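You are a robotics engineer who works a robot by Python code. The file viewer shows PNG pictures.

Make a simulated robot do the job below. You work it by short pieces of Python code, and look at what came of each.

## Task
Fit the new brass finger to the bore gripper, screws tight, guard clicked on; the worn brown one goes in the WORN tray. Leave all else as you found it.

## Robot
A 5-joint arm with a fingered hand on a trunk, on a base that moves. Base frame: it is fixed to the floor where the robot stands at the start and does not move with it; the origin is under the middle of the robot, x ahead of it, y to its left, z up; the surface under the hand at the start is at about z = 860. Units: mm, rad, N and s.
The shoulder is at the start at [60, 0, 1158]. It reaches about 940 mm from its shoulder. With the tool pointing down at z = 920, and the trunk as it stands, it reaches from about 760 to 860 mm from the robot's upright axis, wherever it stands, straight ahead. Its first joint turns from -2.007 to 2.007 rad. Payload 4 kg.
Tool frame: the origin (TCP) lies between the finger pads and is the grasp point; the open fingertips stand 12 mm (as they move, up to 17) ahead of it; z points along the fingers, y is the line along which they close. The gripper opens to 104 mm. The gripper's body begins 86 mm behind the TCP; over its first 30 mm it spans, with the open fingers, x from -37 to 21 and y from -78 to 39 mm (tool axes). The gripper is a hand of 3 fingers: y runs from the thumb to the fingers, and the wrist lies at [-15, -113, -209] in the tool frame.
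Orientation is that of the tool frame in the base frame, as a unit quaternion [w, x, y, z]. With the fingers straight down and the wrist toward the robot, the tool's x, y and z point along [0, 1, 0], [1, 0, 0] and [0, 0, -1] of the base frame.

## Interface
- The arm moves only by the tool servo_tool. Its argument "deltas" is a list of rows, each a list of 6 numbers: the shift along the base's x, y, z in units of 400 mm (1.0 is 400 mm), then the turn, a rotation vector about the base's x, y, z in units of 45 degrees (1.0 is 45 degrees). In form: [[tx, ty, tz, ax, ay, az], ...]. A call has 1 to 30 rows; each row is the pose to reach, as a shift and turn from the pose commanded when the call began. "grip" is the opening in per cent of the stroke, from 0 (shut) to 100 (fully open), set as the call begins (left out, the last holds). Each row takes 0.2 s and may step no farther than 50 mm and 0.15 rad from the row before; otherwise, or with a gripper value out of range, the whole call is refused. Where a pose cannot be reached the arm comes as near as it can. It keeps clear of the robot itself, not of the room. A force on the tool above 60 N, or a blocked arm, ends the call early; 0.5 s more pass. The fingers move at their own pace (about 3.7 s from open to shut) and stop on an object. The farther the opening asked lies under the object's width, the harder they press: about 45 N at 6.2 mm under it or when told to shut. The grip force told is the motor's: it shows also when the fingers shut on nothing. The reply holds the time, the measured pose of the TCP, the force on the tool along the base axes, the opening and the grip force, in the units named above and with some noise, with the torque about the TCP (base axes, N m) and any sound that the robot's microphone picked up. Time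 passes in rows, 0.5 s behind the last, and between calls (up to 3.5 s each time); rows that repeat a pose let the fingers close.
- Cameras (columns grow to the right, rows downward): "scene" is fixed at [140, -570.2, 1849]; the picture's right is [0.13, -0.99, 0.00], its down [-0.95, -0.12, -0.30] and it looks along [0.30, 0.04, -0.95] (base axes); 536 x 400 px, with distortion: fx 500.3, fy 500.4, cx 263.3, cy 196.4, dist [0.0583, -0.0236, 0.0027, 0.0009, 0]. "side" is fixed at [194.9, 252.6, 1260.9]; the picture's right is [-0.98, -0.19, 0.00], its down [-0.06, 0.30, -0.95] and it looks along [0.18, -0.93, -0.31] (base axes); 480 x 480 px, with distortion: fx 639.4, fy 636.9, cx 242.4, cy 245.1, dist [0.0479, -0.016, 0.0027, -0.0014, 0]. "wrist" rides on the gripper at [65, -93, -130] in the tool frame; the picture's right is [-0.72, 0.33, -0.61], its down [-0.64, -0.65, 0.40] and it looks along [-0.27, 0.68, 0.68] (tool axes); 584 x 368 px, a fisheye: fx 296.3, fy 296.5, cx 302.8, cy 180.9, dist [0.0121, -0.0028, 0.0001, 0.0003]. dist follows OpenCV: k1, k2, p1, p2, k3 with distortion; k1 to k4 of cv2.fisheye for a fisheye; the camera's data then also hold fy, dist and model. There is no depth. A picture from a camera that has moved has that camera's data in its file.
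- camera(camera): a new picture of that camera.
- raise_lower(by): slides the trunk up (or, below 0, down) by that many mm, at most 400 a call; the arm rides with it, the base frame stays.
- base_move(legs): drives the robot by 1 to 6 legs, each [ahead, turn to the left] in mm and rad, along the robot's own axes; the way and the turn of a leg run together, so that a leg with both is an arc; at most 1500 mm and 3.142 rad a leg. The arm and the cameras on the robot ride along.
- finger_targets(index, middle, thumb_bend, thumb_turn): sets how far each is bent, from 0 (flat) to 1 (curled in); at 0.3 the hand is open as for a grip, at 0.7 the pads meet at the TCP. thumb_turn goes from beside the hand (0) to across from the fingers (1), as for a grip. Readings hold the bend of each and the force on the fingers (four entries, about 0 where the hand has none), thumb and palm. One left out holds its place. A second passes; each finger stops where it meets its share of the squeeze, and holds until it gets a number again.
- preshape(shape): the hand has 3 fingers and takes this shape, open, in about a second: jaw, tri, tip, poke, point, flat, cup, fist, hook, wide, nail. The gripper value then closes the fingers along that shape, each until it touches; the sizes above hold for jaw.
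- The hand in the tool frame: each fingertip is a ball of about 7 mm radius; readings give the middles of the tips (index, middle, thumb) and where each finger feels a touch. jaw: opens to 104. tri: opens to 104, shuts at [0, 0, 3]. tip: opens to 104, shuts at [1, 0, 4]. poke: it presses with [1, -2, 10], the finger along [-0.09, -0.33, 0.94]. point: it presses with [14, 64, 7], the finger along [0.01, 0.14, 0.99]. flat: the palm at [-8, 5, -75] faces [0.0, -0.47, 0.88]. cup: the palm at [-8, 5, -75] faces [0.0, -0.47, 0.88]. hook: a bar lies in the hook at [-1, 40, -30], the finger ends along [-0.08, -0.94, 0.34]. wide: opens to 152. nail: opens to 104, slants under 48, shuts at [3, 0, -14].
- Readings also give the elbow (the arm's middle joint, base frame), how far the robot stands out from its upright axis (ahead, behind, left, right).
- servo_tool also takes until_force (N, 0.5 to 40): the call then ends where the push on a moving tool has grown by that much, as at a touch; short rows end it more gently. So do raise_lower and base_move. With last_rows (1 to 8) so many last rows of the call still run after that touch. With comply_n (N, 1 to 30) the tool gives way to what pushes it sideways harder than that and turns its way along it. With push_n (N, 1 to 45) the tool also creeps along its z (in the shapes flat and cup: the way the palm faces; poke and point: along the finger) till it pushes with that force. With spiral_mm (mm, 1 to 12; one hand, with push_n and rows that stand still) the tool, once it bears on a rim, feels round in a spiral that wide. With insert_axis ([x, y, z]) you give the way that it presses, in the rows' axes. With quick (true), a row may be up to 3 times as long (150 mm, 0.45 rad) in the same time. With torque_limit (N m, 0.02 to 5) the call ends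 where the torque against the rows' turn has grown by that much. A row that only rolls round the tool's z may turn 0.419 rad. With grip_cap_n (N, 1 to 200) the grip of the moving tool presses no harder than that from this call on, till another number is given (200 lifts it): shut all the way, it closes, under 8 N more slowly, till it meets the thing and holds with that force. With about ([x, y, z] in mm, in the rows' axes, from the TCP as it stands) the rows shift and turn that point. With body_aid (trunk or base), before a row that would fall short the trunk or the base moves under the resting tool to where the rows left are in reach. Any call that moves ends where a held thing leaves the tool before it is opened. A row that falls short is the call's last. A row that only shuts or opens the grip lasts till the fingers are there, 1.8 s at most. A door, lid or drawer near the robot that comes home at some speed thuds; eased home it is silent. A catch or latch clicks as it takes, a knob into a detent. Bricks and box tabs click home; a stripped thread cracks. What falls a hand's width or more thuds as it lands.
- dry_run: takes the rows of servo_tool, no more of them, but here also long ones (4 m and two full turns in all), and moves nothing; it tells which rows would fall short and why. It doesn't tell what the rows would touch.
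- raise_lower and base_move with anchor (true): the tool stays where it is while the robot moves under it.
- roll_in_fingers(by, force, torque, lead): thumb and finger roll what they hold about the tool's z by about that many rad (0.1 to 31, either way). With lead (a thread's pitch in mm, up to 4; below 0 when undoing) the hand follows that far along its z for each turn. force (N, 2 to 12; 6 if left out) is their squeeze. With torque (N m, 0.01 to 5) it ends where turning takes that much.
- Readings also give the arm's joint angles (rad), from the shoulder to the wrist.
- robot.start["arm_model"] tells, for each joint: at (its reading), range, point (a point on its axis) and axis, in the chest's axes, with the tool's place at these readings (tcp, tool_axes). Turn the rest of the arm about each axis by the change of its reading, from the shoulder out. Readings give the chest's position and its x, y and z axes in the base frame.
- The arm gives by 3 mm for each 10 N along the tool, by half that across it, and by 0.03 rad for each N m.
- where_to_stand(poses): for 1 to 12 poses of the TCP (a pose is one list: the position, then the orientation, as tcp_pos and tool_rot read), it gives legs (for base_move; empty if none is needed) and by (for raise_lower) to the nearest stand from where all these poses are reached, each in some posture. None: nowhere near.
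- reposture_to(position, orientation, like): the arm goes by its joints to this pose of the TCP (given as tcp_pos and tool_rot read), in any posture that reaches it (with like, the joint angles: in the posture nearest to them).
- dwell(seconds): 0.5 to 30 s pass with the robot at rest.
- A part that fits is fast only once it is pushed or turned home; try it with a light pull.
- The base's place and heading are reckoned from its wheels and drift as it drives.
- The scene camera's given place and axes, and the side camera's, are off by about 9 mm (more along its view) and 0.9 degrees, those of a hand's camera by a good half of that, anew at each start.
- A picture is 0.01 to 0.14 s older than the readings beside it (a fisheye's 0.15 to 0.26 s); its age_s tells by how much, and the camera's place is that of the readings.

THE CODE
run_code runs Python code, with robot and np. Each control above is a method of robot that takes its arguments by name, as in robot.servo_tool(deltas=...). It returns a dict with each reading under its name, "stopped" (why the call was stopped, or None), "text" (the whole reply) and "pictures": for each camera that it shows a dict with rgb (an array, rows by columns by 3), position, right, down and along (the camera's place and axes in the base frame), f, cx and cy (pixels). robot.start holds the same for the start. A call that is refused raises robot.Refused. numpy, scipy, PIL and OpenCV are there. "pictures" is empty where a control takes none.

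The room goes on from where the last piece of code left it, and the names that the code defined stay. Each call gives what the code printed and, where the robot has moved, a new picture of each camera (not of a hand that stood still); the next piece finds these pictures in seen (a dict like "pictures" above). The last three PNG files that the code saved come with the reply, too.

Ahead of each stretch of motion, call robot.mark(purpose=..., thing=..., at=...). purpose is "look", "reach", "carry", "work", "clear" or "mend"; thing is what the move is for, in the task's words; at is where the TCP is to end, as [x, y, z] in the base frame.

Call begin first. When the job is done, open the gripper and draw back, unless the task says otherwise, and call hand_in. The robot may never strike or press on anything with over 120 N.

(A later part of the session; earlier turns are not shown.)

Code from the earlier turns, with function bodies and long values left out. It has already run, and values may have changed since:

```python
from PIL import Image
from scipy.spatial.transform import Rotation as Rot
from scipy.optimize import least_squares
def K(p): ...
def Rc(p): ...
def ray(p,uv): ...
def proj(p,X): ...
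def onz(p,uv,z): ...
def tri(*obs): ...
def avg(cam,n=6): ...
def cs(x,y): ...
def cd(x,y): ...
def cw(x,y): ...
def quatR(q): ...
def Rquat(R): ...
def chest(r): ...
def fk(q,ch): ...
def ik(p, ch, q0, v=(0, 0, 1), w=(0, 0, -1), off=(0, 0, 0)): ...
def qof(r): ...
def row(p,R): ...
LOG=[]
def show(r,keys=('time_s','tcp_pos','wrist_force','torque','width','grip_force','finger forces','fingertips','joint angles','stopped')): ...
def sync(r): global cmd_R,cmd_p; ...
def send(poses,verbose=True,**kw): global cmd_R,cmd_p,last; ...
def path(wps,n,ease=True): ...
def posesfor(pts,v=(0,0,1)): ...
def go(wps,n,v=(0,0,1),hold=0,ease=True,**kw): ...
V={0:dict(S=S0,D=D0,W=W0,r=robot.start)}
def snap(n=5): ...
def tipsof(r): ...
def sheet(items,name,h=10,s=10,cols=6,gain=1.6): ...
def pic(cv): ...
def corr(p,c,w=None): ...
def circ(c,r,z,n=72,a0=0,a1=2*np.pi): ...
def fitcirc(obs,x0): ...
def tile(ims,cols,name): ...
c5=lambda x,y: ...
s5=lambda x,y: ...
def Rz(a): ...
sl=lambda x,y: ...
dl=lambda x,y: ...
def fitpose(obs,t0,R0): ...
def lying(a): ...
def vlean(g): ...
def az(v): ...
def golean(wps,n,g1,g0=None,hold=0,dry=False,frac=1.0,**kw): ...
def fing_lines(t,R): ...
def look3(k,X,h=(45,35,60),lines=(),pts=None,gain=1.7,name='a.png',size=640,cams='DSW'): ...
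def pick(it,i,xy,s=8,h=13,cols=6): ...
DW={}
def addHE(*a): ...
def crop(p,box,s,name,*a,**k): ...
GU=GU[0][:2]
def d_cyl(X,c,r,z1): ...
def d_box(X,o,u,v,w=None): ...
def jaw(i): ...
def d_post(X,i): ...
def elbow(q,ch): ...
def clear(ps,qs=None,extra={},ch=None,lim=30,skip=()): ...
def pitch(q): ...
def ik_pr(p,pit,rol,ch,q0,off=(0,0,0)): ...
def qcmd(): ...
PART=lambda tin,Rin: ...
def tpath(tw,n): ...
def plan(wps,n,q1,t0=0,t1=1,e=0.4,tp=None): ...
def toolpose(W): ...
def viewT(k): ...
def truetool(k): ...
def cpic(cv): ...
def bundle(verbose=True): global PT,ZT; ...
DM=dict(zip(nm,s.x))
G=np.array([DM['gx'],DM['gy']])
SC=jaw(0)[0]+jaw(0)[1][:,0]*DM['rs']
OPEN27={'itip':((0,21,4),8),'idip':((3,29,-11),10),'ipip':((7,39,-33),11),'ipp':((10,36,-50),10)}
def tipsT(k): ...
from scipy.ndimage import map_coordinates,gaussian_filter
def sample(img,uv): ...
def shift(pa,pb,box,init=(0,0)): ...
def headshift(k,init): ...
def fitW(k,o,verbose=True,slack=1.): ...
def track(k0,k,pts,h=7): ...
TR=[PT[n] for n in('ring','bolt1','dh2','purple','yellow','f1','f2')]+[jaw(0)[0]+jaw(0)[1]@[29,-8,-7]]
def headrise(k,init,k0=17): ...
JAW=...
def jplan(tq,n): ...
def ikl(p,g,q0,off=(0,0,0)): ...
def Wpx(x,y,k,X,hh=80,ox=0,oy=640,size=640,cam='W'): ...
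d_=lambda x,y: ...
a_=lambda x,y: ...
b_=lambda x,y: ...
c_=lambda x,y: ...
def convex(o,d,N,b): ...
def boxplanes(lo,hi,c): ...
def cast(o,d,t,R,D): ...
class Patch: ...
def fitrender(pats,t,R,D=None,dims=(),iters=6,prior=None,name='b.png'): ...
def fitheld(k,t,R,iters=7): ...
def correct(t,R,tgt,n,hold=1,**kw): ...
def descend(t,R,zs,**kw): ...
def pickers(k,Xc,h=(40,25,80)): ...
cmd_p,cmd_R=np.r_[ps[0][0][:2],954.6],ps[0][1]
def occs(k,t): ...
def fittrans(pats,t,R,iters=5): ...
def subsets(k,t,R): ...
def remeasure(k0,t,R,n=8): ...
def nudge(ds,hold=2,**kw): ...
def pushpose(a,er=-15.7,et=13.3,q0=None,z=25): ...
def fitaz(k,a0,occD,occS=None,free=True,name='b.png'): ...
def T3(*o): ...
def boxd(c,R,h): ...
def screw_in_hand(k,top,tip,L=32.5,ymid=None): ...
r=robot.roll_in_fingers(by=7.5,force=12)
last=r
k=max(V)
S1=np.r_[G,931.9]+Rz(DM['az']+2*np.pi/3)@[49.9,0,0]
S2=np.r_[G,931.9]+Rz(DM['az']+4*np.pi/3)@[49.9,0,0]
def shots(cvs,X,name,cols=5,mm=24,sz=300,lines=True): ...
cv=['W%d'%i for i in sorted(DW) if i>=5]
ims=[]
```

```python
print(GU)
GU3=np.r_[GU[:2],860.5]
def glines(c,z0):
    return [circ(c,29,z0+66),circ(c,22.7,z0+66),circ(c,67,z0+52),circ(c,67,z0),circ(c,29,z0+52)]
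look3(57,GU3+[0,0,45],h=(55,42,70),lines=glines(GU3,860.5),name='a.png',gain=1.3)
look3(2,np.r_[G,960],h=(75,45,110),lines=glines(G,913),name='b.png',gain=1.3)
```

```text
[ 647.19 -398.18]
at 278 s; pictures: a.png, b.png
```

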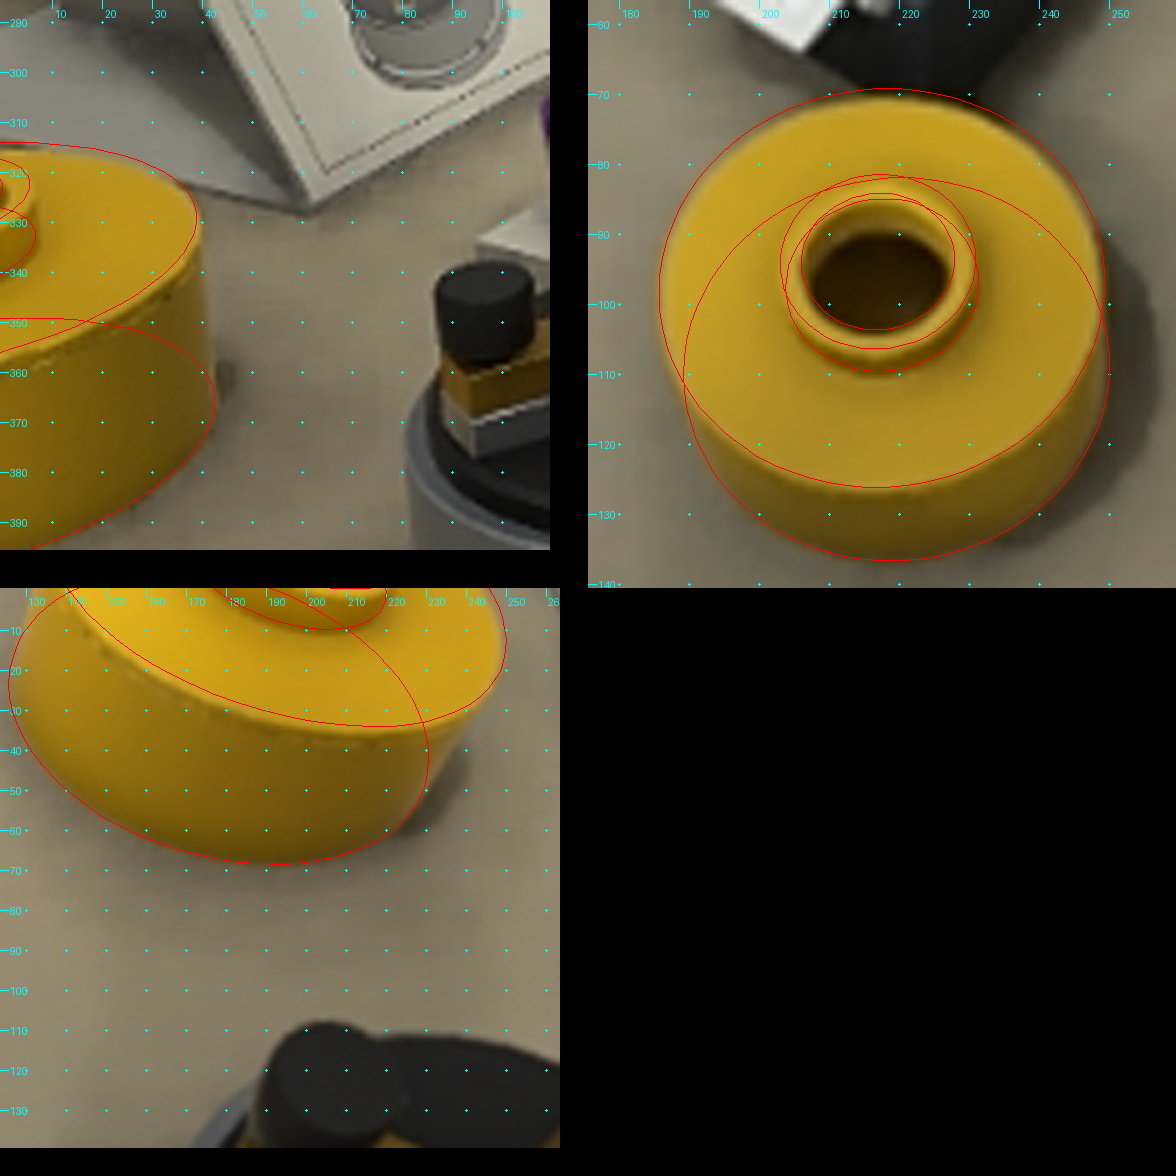

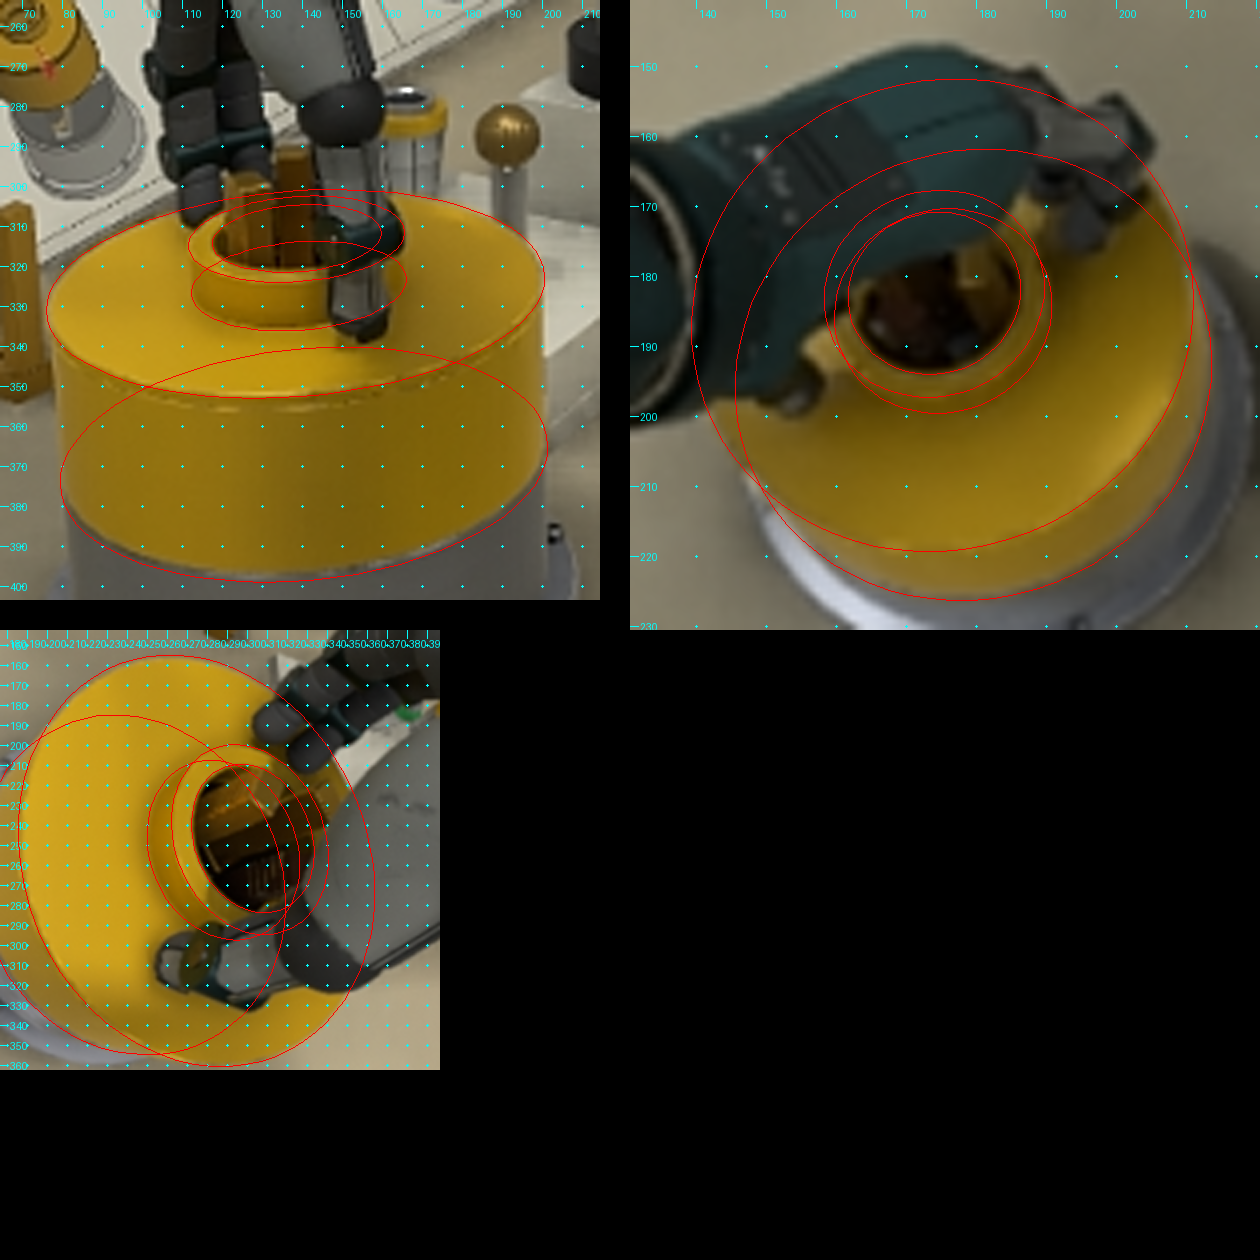

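```python
from scipy.ndimage import map_coordinates
GD=dict(R=66.8,H=49.7,Rc=29.,Hc=63.7,Rb=22.7)
def gedges(p,t,R,D):
    o=R.T@(p['position']-t);a0=np.arctan2(o[1],o[0]);rho=np.hypot(o[0],o[1]);E=[]
    h=np.arccos(min(1,D['R']/rho));hc=np.arccos(min(1,D['Rc']/rho))
    for a in np.linspace(-h*.92,h*.92,24):E.append(('s',a0+a,'R',0,0))
    for a in np.linspace(h+.1,2*np.pi-h-.1,40):E.append(('s',a0+a,'R',1,1))
    for s in(-1,1):
        for f in(.2,.4,.6,.8):E.append(('s',a0+s*h,'R',f,0))
    for a in np.linspace(-1.2,1.2,14):E.append(('b',a0+a,'Rb',2,0))
    for a in np.linspace(-hc*.75,hc*.75,12):E.append(('c',a0+a,'Rc',2,0))
    return E
def gpts(E,t,R,D,da=0,df=0):
    X=[]
    for _,a,rk,f,ch_ in E:
        side=0<f<1;r_=D[rk]-.4*ch_;z=D['Hc'] if f==2 else (f+df*side)*D['H']-.4*ch_;a=a+da*(not side)
        X.append((r_*np.cos(a),r_*np.sin(a),z))
    return t+np.array(X)@R.T
def gobs(cv,t,R,D,rng):
    p=cpic(cv);I=np.asarray(p['rgb'],float);H_,W_=I.shape[:2];E=gedges(p,t,R,D);U=proj(p,gpts(E,t,R,D));T=proj(p,gpts(E,t,R,D,.01,.01))-U
    Nn=np.c_[T[:,1],-T[:,0]];Nn/=np.linalg.norm(Nn,axis=1)[:,None];out=[]
    for e,u,n in zip(E,U,Nn):
        c=proj(p,t+R@[0,0,D['H']/2 if e[0]=='s' else D['Hc']]);n=n*np.sign(n@(u-c))
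        if not(rng+3<u[0]<W_-rng-3 and rng+3<u[1]<H_-rng-3):continue
        rr=rng if e[0]=='s' else min(rng,2.5 if cv[0]=='W' else 1.2)
        s=np.arange(-rr-2,rr+2.01,.25);tt=np.array([-n[1],n[0]]);P_=u+s[:,None,None]*n+np.array([-1,0,1])[None,:,None]*tt
        C=np.stack([map_coordinates(I[...,c_],[P_[...,1],P_[...,0]],order=1).mean(1) for c_ in range(3)],1)
        Y=C[:,0]-C[:,2] if e[0]=='s' else (C[:,0]+C[:,1])/2*(1 if e[0]=='c' else -1)
        g=-np.gradient(gaussian_filter(Y,1.5))*4;i=8+g[8:-8].argmax()
        cin=C[i+6] if e[0]=='b' else C[i-7]
        if g[i]<(10 if e[0]!='c' else 5) or i in(8,len(s)-9) or cin[0]-cin[2]<55 or cin[2]>.4*cin[0]:continue
        w=np.maximum(g[i-6:i+7]-g[i]*.3,0);out.append((e,u+n*(w@s[i-6:i+7])/w.sum(),n))
    return p,out
def fitguard(cvs,t,R=np.eye(3),tilt=False,fixz=False,dims=(),name='a.png',D=None,rngs=(7,4,2.5,2)):
    D=dict(D or GD);t=np.array(t,float)
    for rng in rngs:
        O=[gobs(cv,t,R,D,rng*(1 if cv[0]=='W' else .7 if cv[0]=='D' else .5)) for cv in cvs]
        def ap(x):
            D2=dict(D)
            for i,k_ in enumerate(dims):D2[k_]+=x[5+i]
            return t+x[:3]*[1,1,not fixz],Rot.from_rotvec(np.r_[x[3:5]*tilt/60,0]).as_matrix()@R,D2
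        def f(x):
            t2,R2,D2=ap(x);res=[x*.03]
            for p,o in O:
                if o:res.append(((proj(p,gpts([a[0] for a in o],t2,R2,D2)).reshape(-1,2)-np.array([a[1] for a in o]))*np.array([a[2] for a in o])).sum(1))
            return np.concatenate(res)
        s=least_squares(f,np.zeros(5+len(dims)),loss='cauchy',f_scale=max(.35,rng/5));t,R,D=ap(s.x)
    print(cvs,'bottom',t,'collar top',t+R[:,2]*D['Hc'],'tilt',np.degrees(R[:2,2]),{k_:round(float(D[k_]),2) for k_ in dims},'n',[len(o) for _,o in O],'med',np.median(abs(s.fun)).round(2))
    ims=[]
    for p,o in O:
        L=[proj(p,t+circ((0,0),D[a],z)@R.T) for a,z in(('R',0),('R',D['H']),('Rc',D['Hc']),('Rb',D['Hc']))];A=np.concatenate(L);H_,W_=p['rgb'].shape[:2]
        x0,y0=np.maximum(A.min(0).astype(int)-8,0);x1,y1=np.minimum(A.max(0).astype(int)+9,[W_,H_])
        ims.append(crop(p,(x0,y0,x1,y1),max(1,640//max(x1-x0,y1-y0)),'/tmp/t.png',1.3,grid=20,lines=L,pts=np.array([a[1] for a in o]).reshape(-1,2)))
    tile(ims,2,name)
    return t,R,D
t,R,D1=fitguard(['D0','S0','D1','W1','W2','D2'],np.r_[G,915.3],dims=('R','H','Rc','Hc','Rb'))
GD=D1;GON=t
tg,R,_=fitguard(['S57','D57','W57','W52'],GU3,name='b.png')
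tg,R,_=fitguard(['S57','D57','W57'],GU3,fixz=True,name='b.png')
```

```text
['D0', 'S0', 'D1', 'W1', 'W2', 'D2'] bottom [ 426.69 -356.9   915.45] collar top [ 426.69 -356.9   979.35] tilt [0. 0.] {'R': 66.11, 'H': 50.49, 'Rc': 29.14, 'Hc': 63.9, 'Rb': 22.26} n [89, 86, 88, 73, 66, 74] med 0.11
['S57', 'D57', 'W57', 'W52'] bottom [ 645.77 -397.99  860.91] collar top [ 645.77 -397.99  924.81] tilt [0. 0.] {} n [89, 25, 31, 67] med 0.08
['S57', 'D57', 'W57'] bottom [ 646.13 -398.04  860.5 ] collar top [ 646.13 -398.04  924.4 ] tilt [0. 0.] {} n [88, 24, 32] med 0.12
at 278 s; pictures: a.png, b.png
```

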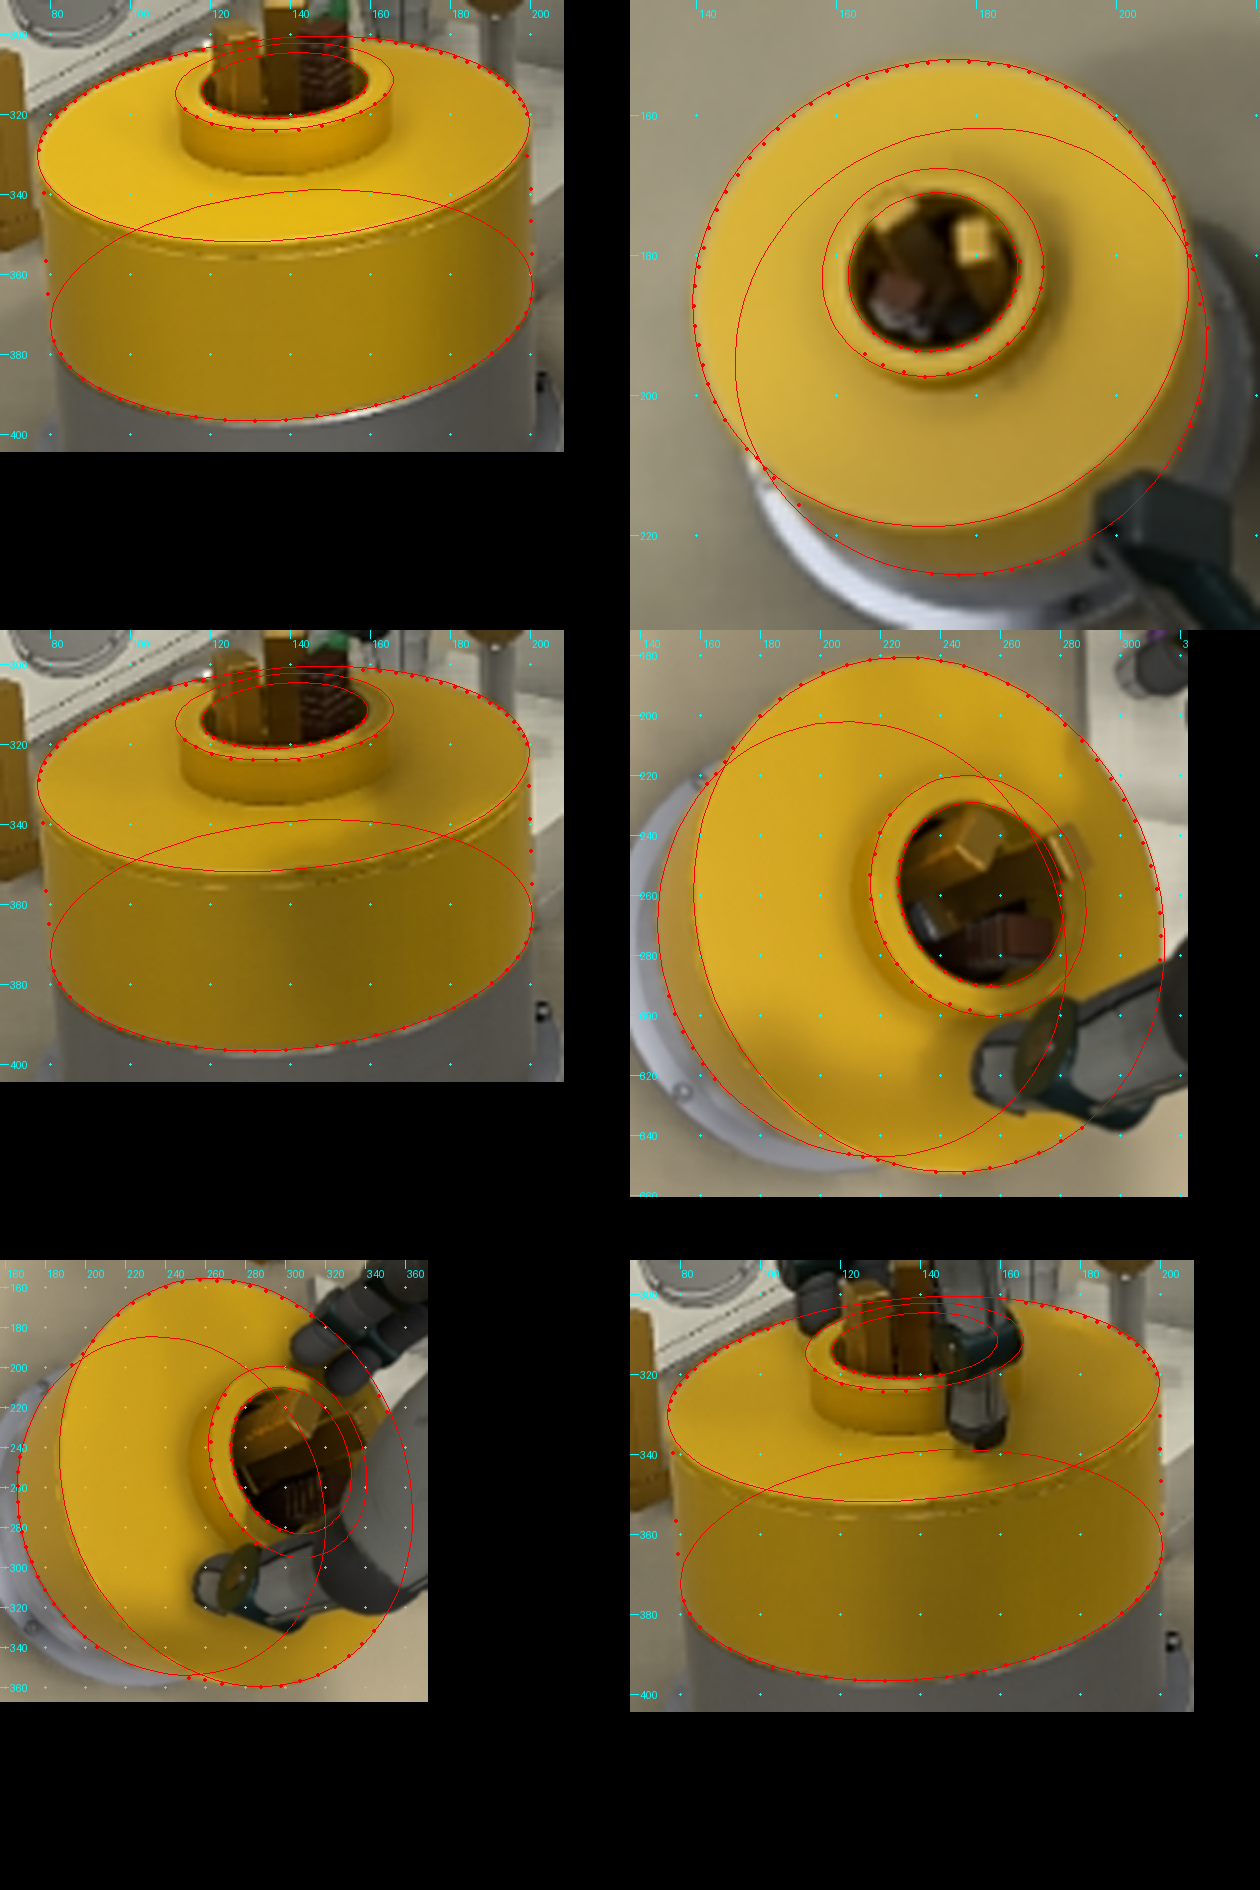

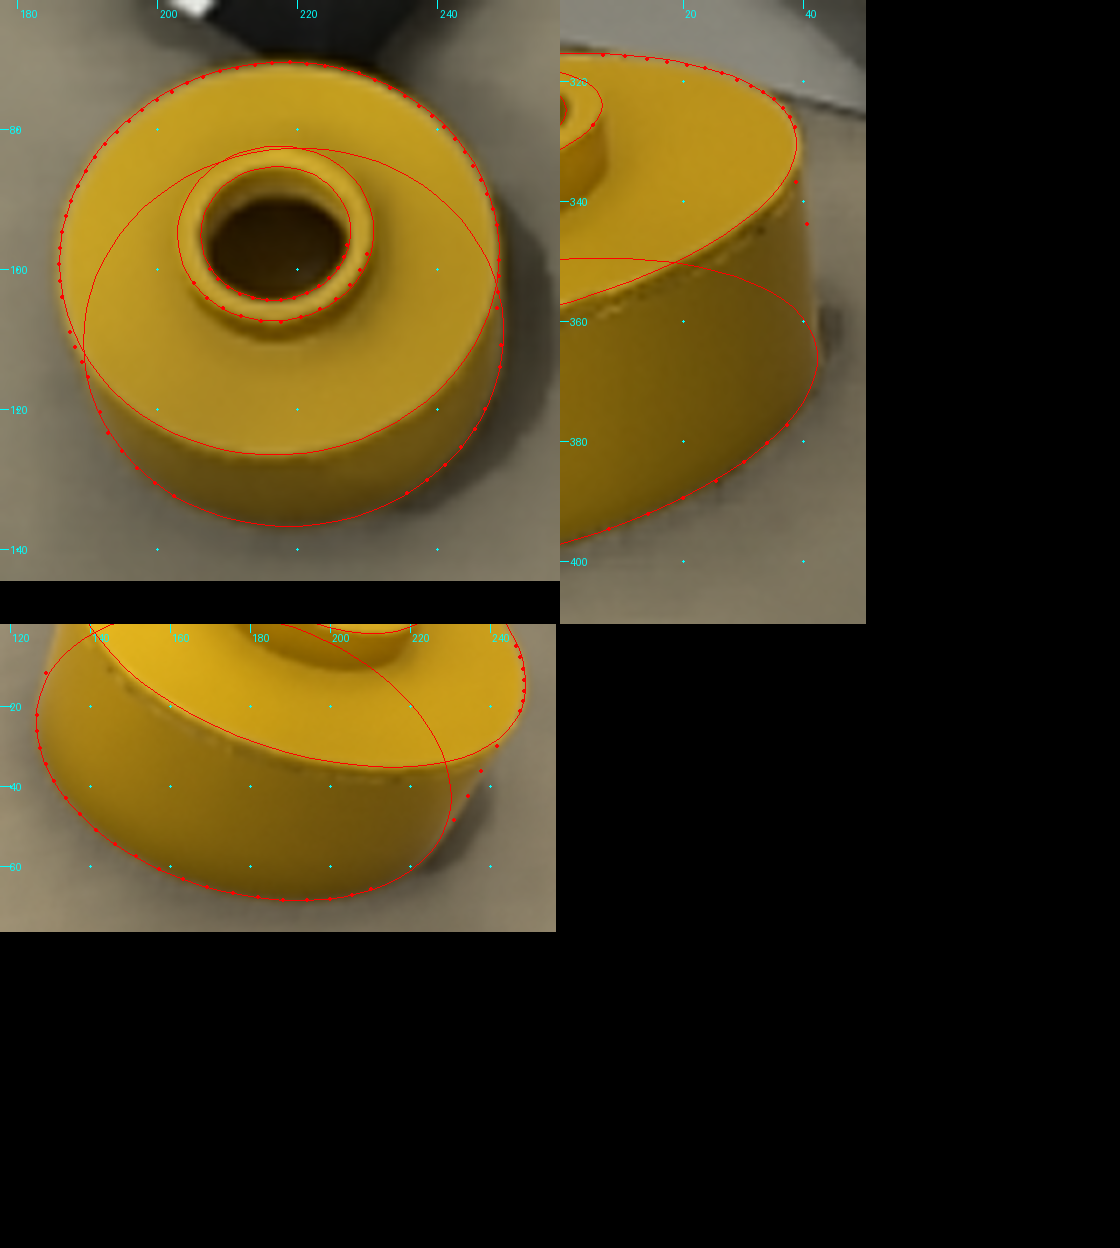

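```python
def inhand(k,t,R):
    pt,Rt=truetool(k);c=Rt.T@(t+R[:,2]*GD['Hc']-pt);u=-Rt.T@R[:,2];print('   in hand: collar top',c,'axis tilt',np.degrees(u[:2]));return c,u
for kk,z in((3,915.4),(4,935)):
    t,R,_=fitguard(['W%d'%kk],np.r_[G,z],tilt=True,name='/tmp/c.bmp',rngs=(9,6,4,2.5,2));inhand(kk,t,R)
    t,R,_=fitguard(['D%d'%kk,'S%d'%kk],np.r_[G,z],tilt=True,name='/tmp/c.bmp',rngs=(9,6,4,2.5,2));inhand(kk,t,R)
GU=np.array([646.0,-398.0]);ch=chest(last)
qG=ikl(np.r_[GU,923.3],0,np.array([.7,1,1.7,0,0]),off=(-1.4,0,0));pG=fk(qG,ch)[0];print(qG,pG)
qG1=ikl(pG+[0,0,32],0,qG)
sync(last)
ps,qs=plan([(.16,cmd_p+[-2,0,20]),(.36,cmd_p+[8,2,72]),(.6,[510,-362,1032]),(.85,pG+[-12,3,62]),(1,pG+[0,0,32])],20,qG1,t0=.1)
clear(ps,qs,OPEN27);print(np.array(qs).max(0))
for p_,_ in ps:print(p_)
WIDE={'itip':((6,59,3),8),'idip':((8,63,-12),10),'ipip':((10,60,-35),11),'mtip':((-11,59,4),8),'mdip':((-11,63,-12),10),'mpip':((-12,62,-35),11),'ttip':((0,-60,2),9),'tip':((0,-58,-15),11),'tmcp':((0,-52,-45),13)}
clear([fk(qG1,ch),fk(qG,ch)],[qG1,qG],WIDE,lim=50)
```

```text
['W3'] bottom [ 426.39 -357.01  915.65] collar top [ 426.42 -357.06  979.55] tilt [ 0.02 -0.04] {} n [63] med 0.15
   in hand: collar top [-3.35 -1.2  -2.97] axis tilt [ 0.13 -0.08]
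['D3', 'S3'] bottom [ 426.89 -357.43  915.21] collar top [ 426.86 -357.31  979.11] tilt [-0.02  0.11] {} n [74, 49] med 0.07
   in hand: collar top [-3.21 -0.72 -2.53] axis tilt [0.06 0.07]
['W4'] bottom [ 428.18 -355.    939.84] collar top [ 427.68 -355.44 1003.73] tilt [-0.45 -0.39] {} n [60] med 0.16
   in hand: collar top [-3.51 -0.54 -2.69] axis tilt [0.64 0.1 ]
['D4', 'S4'] bottom [ 427.48 -356.85  936.74] collar top [ 426.85 -357.1  1000.64] tilt [-0.56 -0.23] {} n [77, 58] med 0.12
   in hand: collar top [-5.27  0.07  0.4 ] axis tilt [0.6  0.31]
[ 0.71  0.98  1.63 -0.11 -0.  ] [ 646.91 -396.94  923.3 ]
max step 33.3 0.051
{'body': (21.1, 'itip', 0), 'post1': (11.4, 'ipip', 0), 'post2': (20.8, 'ttip', 9), 'guard': (17.3, 'itip', 19), 'post0': (6.9, 'ipp', 0)}
[ 1.05  0.9   2.46 -0.03  0.03]
[ 377.24 -343.6   958.15]
[ 376.33 -343.6   965.07]
[ 375.72 -343.6   973.61]
[ 376.17 -343.39  984.74]
[ 377.97 -342.75 1001.12]
[ 380.92 -342.03 1017.07]
[ 384.82 -341.61 1026.66]
[ 394.55 -342.54 1028.69]
[ 417.43 -345.9  1030.1 ]
[ 448.1  -350.86 1031.14]
[ 480.86 -356.52 1031.78]
[ 510. -362. 1032.]
[ 538.23 -368.32 1028.69]
[ 569.16 -376.13 1020.21]
[ 598.47 -383.97 1008.71]
[ 621.83 -390.39  996.36]
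[ 634.91 -393.94  985.3 ]
[ 640.91 -395.44  973.22]
[ 645.25 -396.52  960.93]
[ 646.91 -396.94  955.3 ]
{'guard': (-0.7, 'mtip', 1), 'box': (18.2, 'idip', 1)}
at 278 s; pictures: none, as the robot has not moved
```

```python
robot.mark(purpose='reach',thing='guard',at=pG.round(1).tolist())
r=send(ps)
r=robot.preshape(shape='jaw');last=r;show(r)
snap();k=max(V)
t,R,_=fitguard(['W%d'%k],np.r_[GU,860.6],name='a.png');inhand(k,t,R)
print(cmd_R.T@(np.r_[GU,924.5]-cmd_p))
ims=[]
for kk in(5,k):
    p=cpic('D%d'%kk)
    ims.append(crop(p,(160,330,200,380),14,'/tmp/t.png',2.2,grid=5))
tile(ims,2,'b.png')
print('head shift',shift(pic('D5'),pic('D%d'%k),(174,331,191,339)))
```

```text
time_s: 282.5 | tcp_pos: [645.8, -397.7, 953.6] | wrist_force: [0.8, -0.3, 0.3] | torque: [-0.05, 0.03, 0.0] | width: 23.8 | grip_force: 0.0 | finger forces: [0.1, 0.0, 0.0, 0.1, 0.1, 0.0] | fingertips: [[-0.2, 18.8, 3.5], [-8.6, -4.2, -46.8], [-0.2, -21.3, 2.9]] | joint angles: [0.709, 0.906, 0.0, 1.656, 0.0, -0.063, -0.002] | stopped: None
   >> joints allow a turn about the tool's z of: [0.0, 0.0]
time_s: 283.4 | tcp_pos: [645.9, -397.7, 953.5] | wrist_force: [0.5, -0.3, 0.2] | torque: [0.01, 0.0, 0.02] | width: 93.7 | grip_force: 0.0 | finger forces: [0.1, 0.0, 0.1, 0.0, 0.0, 0.0] | fingertips: [[6.2, 56.1, 3.2], [-12.3, 52.2, 3.8], [-0.5, -58.2, 1.6]] | joint angles: [0.709, 0.906, 0.0, 1.656, 0.0, -0.063, -0.002] | stopped: None
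view 58
['W58'] bottom [ 645.75 -398.96  862.24] collar top [ 645.75 -398.96  926.14] tilt [0. 0.] {} n [80] med 0.17
   in hand: collar top [-0.68 -0.89 28.38] axis tilt [0.01 0.15]
[-1.4 -0.  30.8]
head shift [-0.08  0.01]
at 284 s; pictures: scene, wrist, side, a.png, b.png
```

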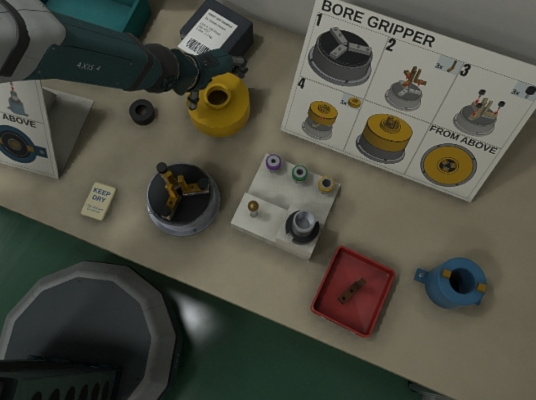

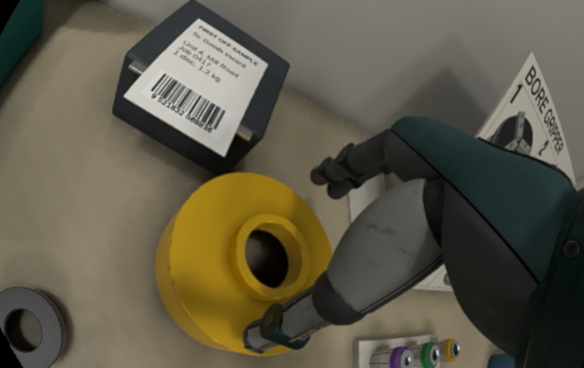

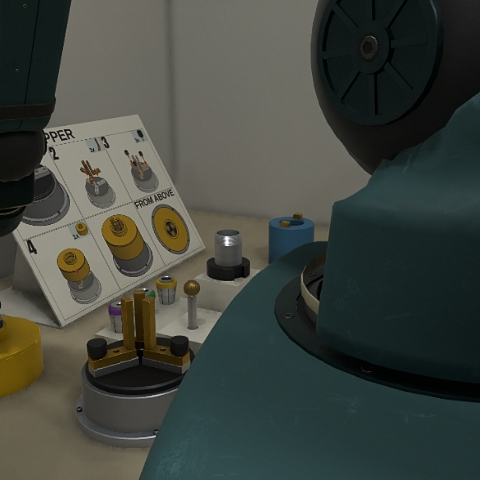

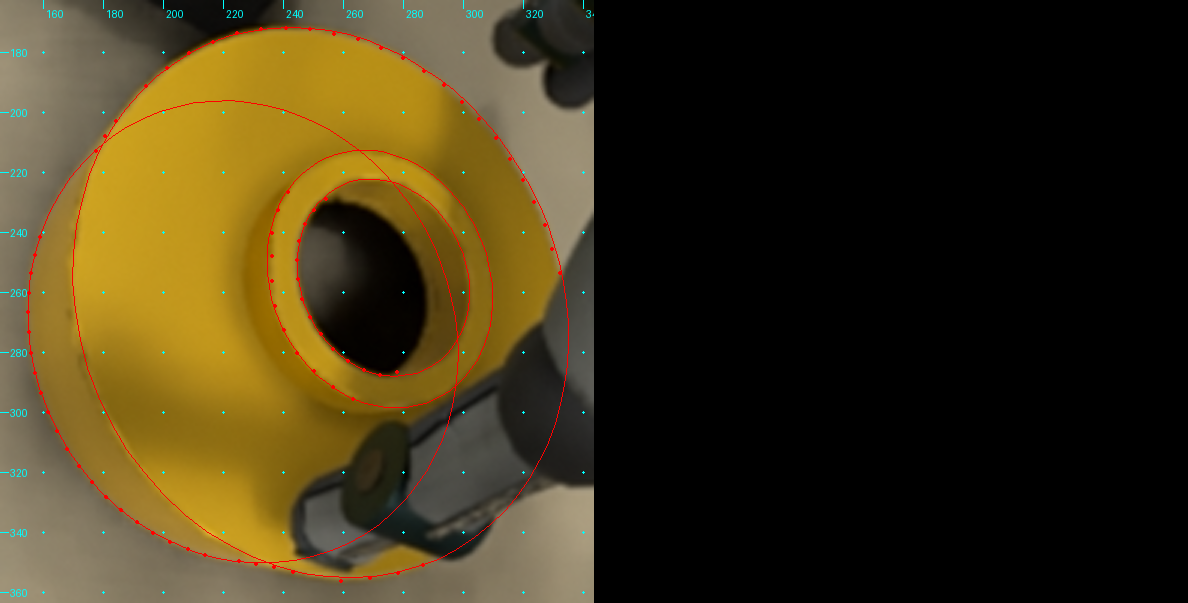

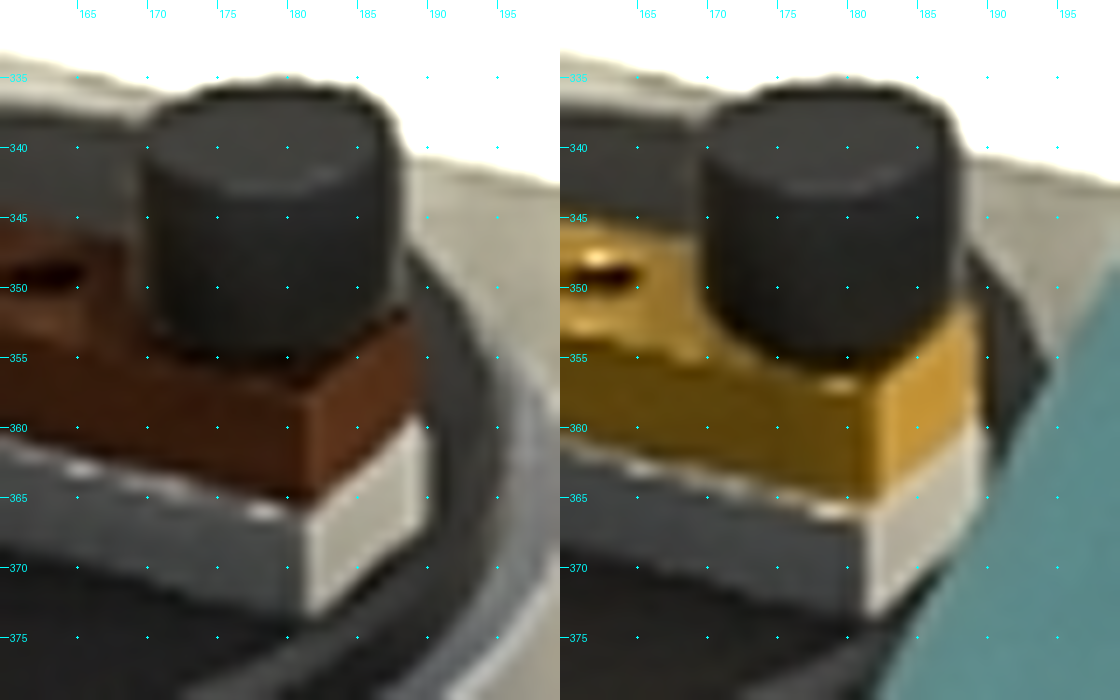

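```python
pG2=cmd_p+cmd_R@[0.5,-0.4,31.5]
r=golean([pG2],6,0,hold=2,grip=64)
print(r['touch'],r['fingertips'])
snap();k=max(V)
t,R,_=fitguard(['W%d'%k],np.r_[GU,860.6],name='a.png');inhand(k,t,R)
```

```text
time_s: 285.5 | tcp_pos: [647.7, -398.6, 923.3] | wrist_force: [0.1, 0.1, 0.5] | torque: [-0.05, -0.03, -0.03] | width: 66.1 | grip_force: 0.1 | finger forces: [0.0, 0.3, 0.1, 0.0, 0.0, 0.0] | fingertips: [[5.4, 40.7, 3.6], [-10.6, 40.6, 4.4], [-0.9, -40.9, 3.5]] | joint angles: [0.707, 0.977, 0.0, 1.628, 0.0, -0.108, 0.0] | stopped: None
   >> mean force: [-0.27, 0.27, 0.26]
   >> touch: [-, [-6.9, 40.0, 11.7], -]
   >> joints allow a turn about the tool's z of: [0.0, 0.0]
[None, [-6.9, 40.0, 11.7], None] [[5.4, 40.7, 3.6], [-10.6, 40.6, 4.4], [-0.9, -40.9, 3.5]]
view 59
['W59'] bottom [ 644.85 -397.45  861.74] collar top [ 644.85 -397.45  925.64] tilt [0. 0.] {} n [73] med 0.11
   in hand: collar top [-1.42 -0.83 -3.  ] axis tilt [-0.04  0.16]
at 286 s; pictures: scene, wrist, side, a.png
```

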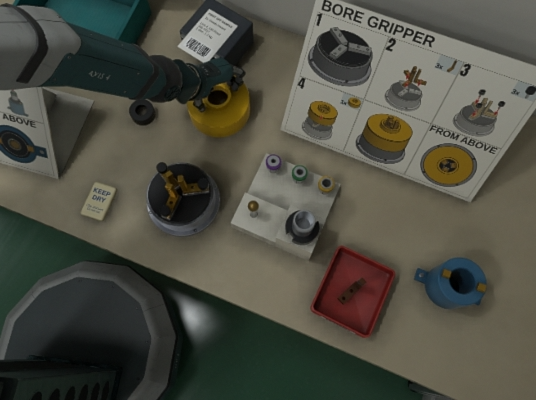

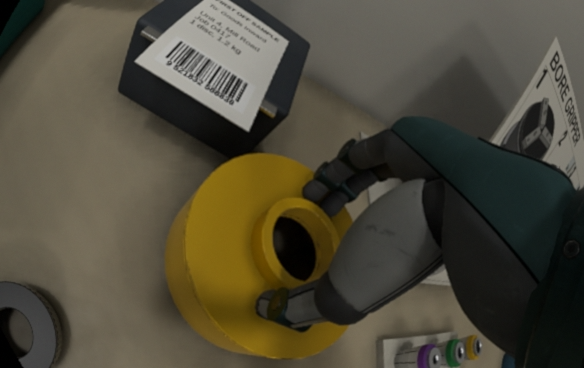

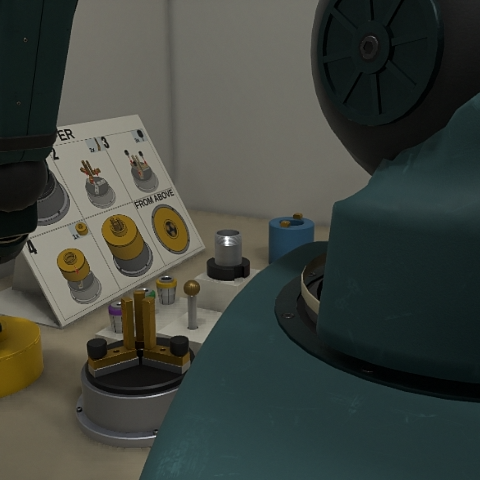

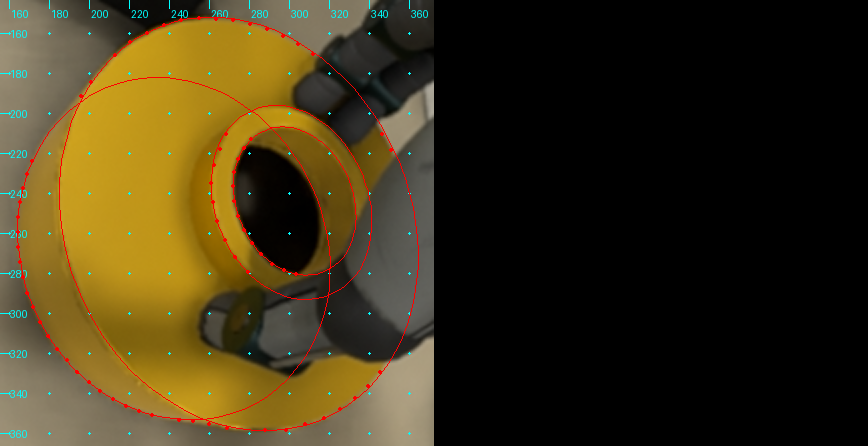

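```python
r=nudge([[0,0,-0.4]],hold=3,grip=0,grip_cap_n=12)
snap();k=max(V)
t,R,_=fitguard(['W%d'%k],np.r_[GU,860.6],tilt=True,name='/tmp/a.bmp');inhand(k,t,R)
ff=r['finger forces']
if min(ff[0],ff[1],ff[4])>2:
    robot.mark(purpose='carry',thing='guard',at=[428.0,-356.3,977.0])
    r=nudge([[0,0,z] for z in(2,5,9,12)],hold=3)
    snap();k=max(V)
    t,R,_=fitguard(['W%d'%k],np.r_[GU,872],tilt=True,name='a.png');inhand(k,t,R)
```

```text
time_s: 287.3 | tcp_pos: [648.1, -398.2, 923.4] | wrist_force: [-0.2, -0.1, -0.5] | torque: [-0.02, -0.02, 0.06] | width: 50.0 | grip_force: 11.7 | finger forces: [7.5, 4.1, 0.0, 0.1, 11.0, 0.0] | fingertips: [[6.1, 32.2, 4.7], [-10.4, 32.0, 3.5], [-0.2, -33.3, 3.0]] | joint angles: [0.707, 0.977, 0.0, 1.63, 0.0, -0.11, 0.0] | stopped: None
   >> mean force: [-0.15, 0.03, 0.46]
   >> touch: [[5.2, 28.8, 5.3], [-11.0, 26.8, 4.1], [0.4, -27.9, 3.6]]
   >> joints allow a turn about the tool's z of: [0.0, 0.0]
view 60
['W60'] bottom [ 644.6  -397.43  861.65] collar top [ 644.59 -397.49  925.55] tilt [-0.01 -0.05] {} n [68] med 0.14
   in hand: collar top [-2.2  -1.   -2.82] axis tilt [0.01 0.08]
time_s: 288.8 | tcp_pos: [646.1, -397.5, 934.5] | wrist_force: [0.6, -0.5, -2.1] | torque: [-0.04, 0.0, 0.01] | width: 50.0 | grip_force: 12.0 | finger forces: [6.5, 4.1, 0.0, 0.0, 10.9, 0.1] | fingertips: [[6.1, 32.2, 4.7], [-10.4, 32.0, 3.5], [-0.2, -33.3, 3.0]] | joint angles: [0.707, 0.949, 0.0, 1.639, 0.0, -0.091, 0.0] | stopped: None
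   >> mean force: [0.12, -0.11, -1.41]
   >> touch: [[4.7, 28.1, 3.9], [-11.6, 27.1, 3.6], [-0.2, -27.7, 3.4]]
   >> joints allow a turn about the tool's z of: [0.0, 0.0]
view 61
['W61'] bottom [ 644.89 -399.04  872.59] collar top [ 645.05 -399.04  936.49] tilt [ 0.15 -0.01] {} n [68] med 0.13
   in hand: collar top [-2.22 -1.02 -2.64] axis tilt [-0.05  0.1 ]
at 289 s; pictures: scene, wrist, side, a.png
```

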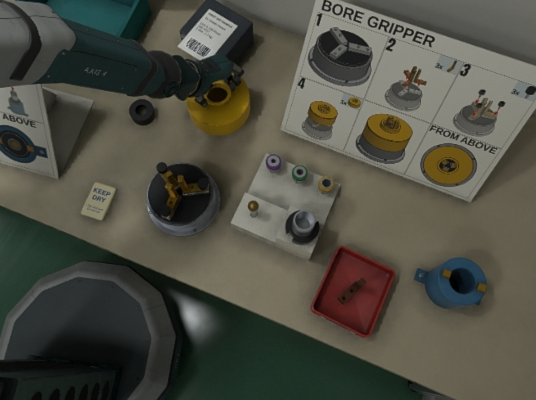

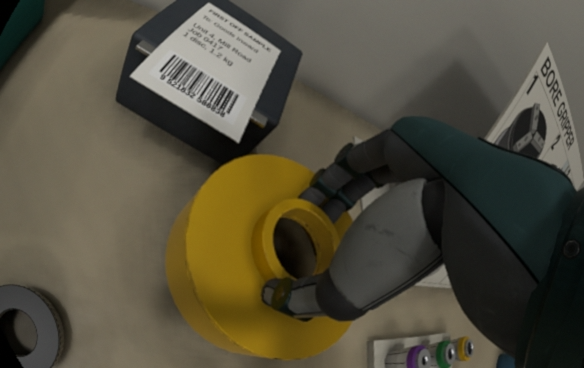

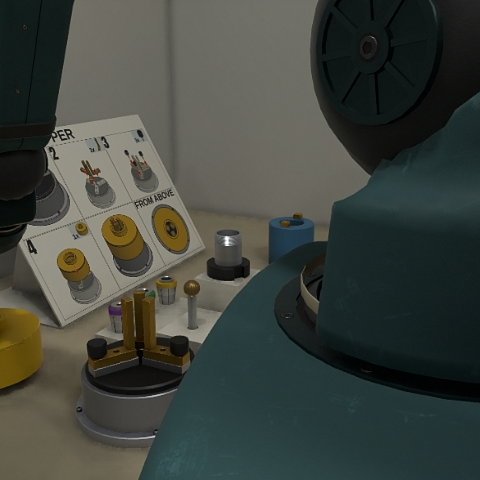

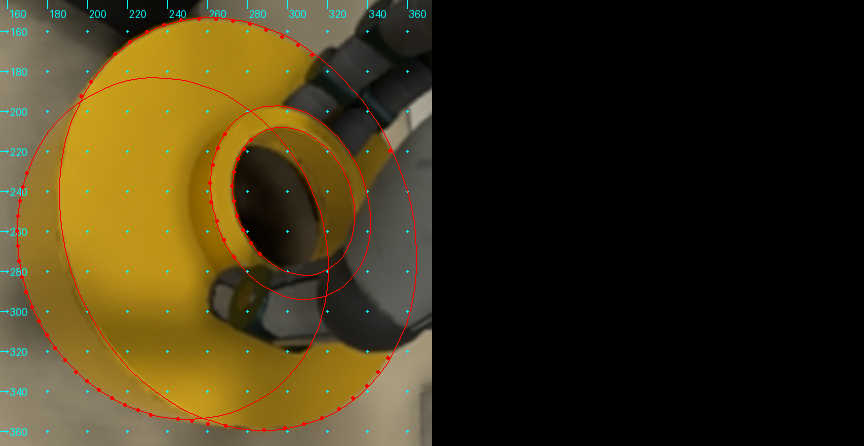

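```python
GOFF=np.array([-2.2,-0.7,-2.5])
ch=chest(last)
qH=ikl(np.r_[GON[:2],979.35],0,qcmd(),off=GOFF);pH=fk(qH,ch)[0];print(pH,qH)
qH1=ikl(pH+[0,0,55],0,qH)
u=(cmd_p-pH)*[1,1,0];L=np.linalg.norm(u);u/=L
W_=lambda d,z:np.r_[(pH+u*d)[:2],z]
ps,qs=plan([(.2,W_(L-12,985)),(.4,W_(150,1052)),(.56,W_(72,1077)),(.78,W_(4,1068)),(1,pH+[0,0,55])],26,qH1)
for p_,R_ in ps:
    b=p_+R_@(GOFF+[0,0,63.9]);print(round(np.linalg.norm(b[:2]-G)),round(b[2]),end=' | ')
clear(ps,qs,JAW)
ok=all((lambda b,d:(b[2]>1008 or d>92 or d<30) and (b[2]>967 or d>135))(p_+R_@(GOFF+[0,0,63.9]),np.linalg.norm((p_+R_@GOFF)[:2]-G)) for p_,R_ in ps);print(ok)
if ok:
    r=send(ps+[ps[-1]]*2)
    snap();k=max(V)
    t,R,_=fitguard(['W%d'%k],np.r_[G,970.5],tilt=True,name='b.png');inhand(k,t,R)
    t,R,_=fitguard(['D%d'%k,'S%d'%k],np.r_[G,970.5],tilt=True,name='a.png');inhand(k,t,R)
```

```text
[ 428.89 -356.21  976.85] [ 0.96  0.58  2.34 -0.42  0.  ]
max step 21.8 0.023
221 877 | 220 885 | 217 896 | 214 909 | 211 921 | 205 933 | 196 947 | 184 962 | 170 976 | 156 987 | 140 996 | 121 1004 | 100 1011 | 81 1015 | 65 1016 | 50 1015 | 34 1014 | 21 1012 | 10 1010 | 4 1007 | 3 1004 | 2 997 | 1 988 | 0 979 | 0 973 | 0 970 | {'post1': (21.1, 'mtip', 25), 'post2': (23.8, 'ttip', 25), 'guard': (0.5, 'mtip', 0), 'post0': (22.1, 'ttip', 25)}
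True
time_s: 294.5 | tcp_pos: [428.9, -356.6, 1031.9] | wrist_force: [0.5, -0.1, -0.4] | torque: [-0.05, 0.01, 0.0] | width: 49.6 | grip_force: 11.9 | finger forces: [7.0, 4.4, 0.0, 0.0, 11.3, 0.1] | fingertips: [[6.1, 32.2, 4.7], [-10.4, 32.0, 3.5], [-0.2, -33.3, 3.0]] | joint angles: [0.958, 0.407, 0.0, 2.36, 0.0, -0.271, -0.003] | stopped: None
   >> mean force: [0.08, -0.27, -1.95]
   >> touch: [[3.4, 28.1, 3.5], [-9.4, 27.0, 4.2], [-0.7, -28.1, 2.9]]
   >> joints allow a turn about the tool's z of: [0.0, 0.0]
view 62
['W62'] bottom [ 426.68 -357.8   968.57] collar top [ 426.63 -357.81 1032.47] tilt [-0.04 -0.01] {} n [72] med 0.11
   in hand: collar top [-2.23 -1.09 -2.62] axis tilt [0.14 0.16]
['D62', 'S62'] bottom [ 426.51 -357.74  969.24] collar top [ 426.52 -357.41 1033.14] tilt [0.01 0.3 ] {} n [79, 57] med 0.14
   in hand: collar top [-2.1  -1.48 -3.29] axis tilt [-0.08  0.38]
at 295 s; pictures: scene, wrist, side, b.png, a.png
```

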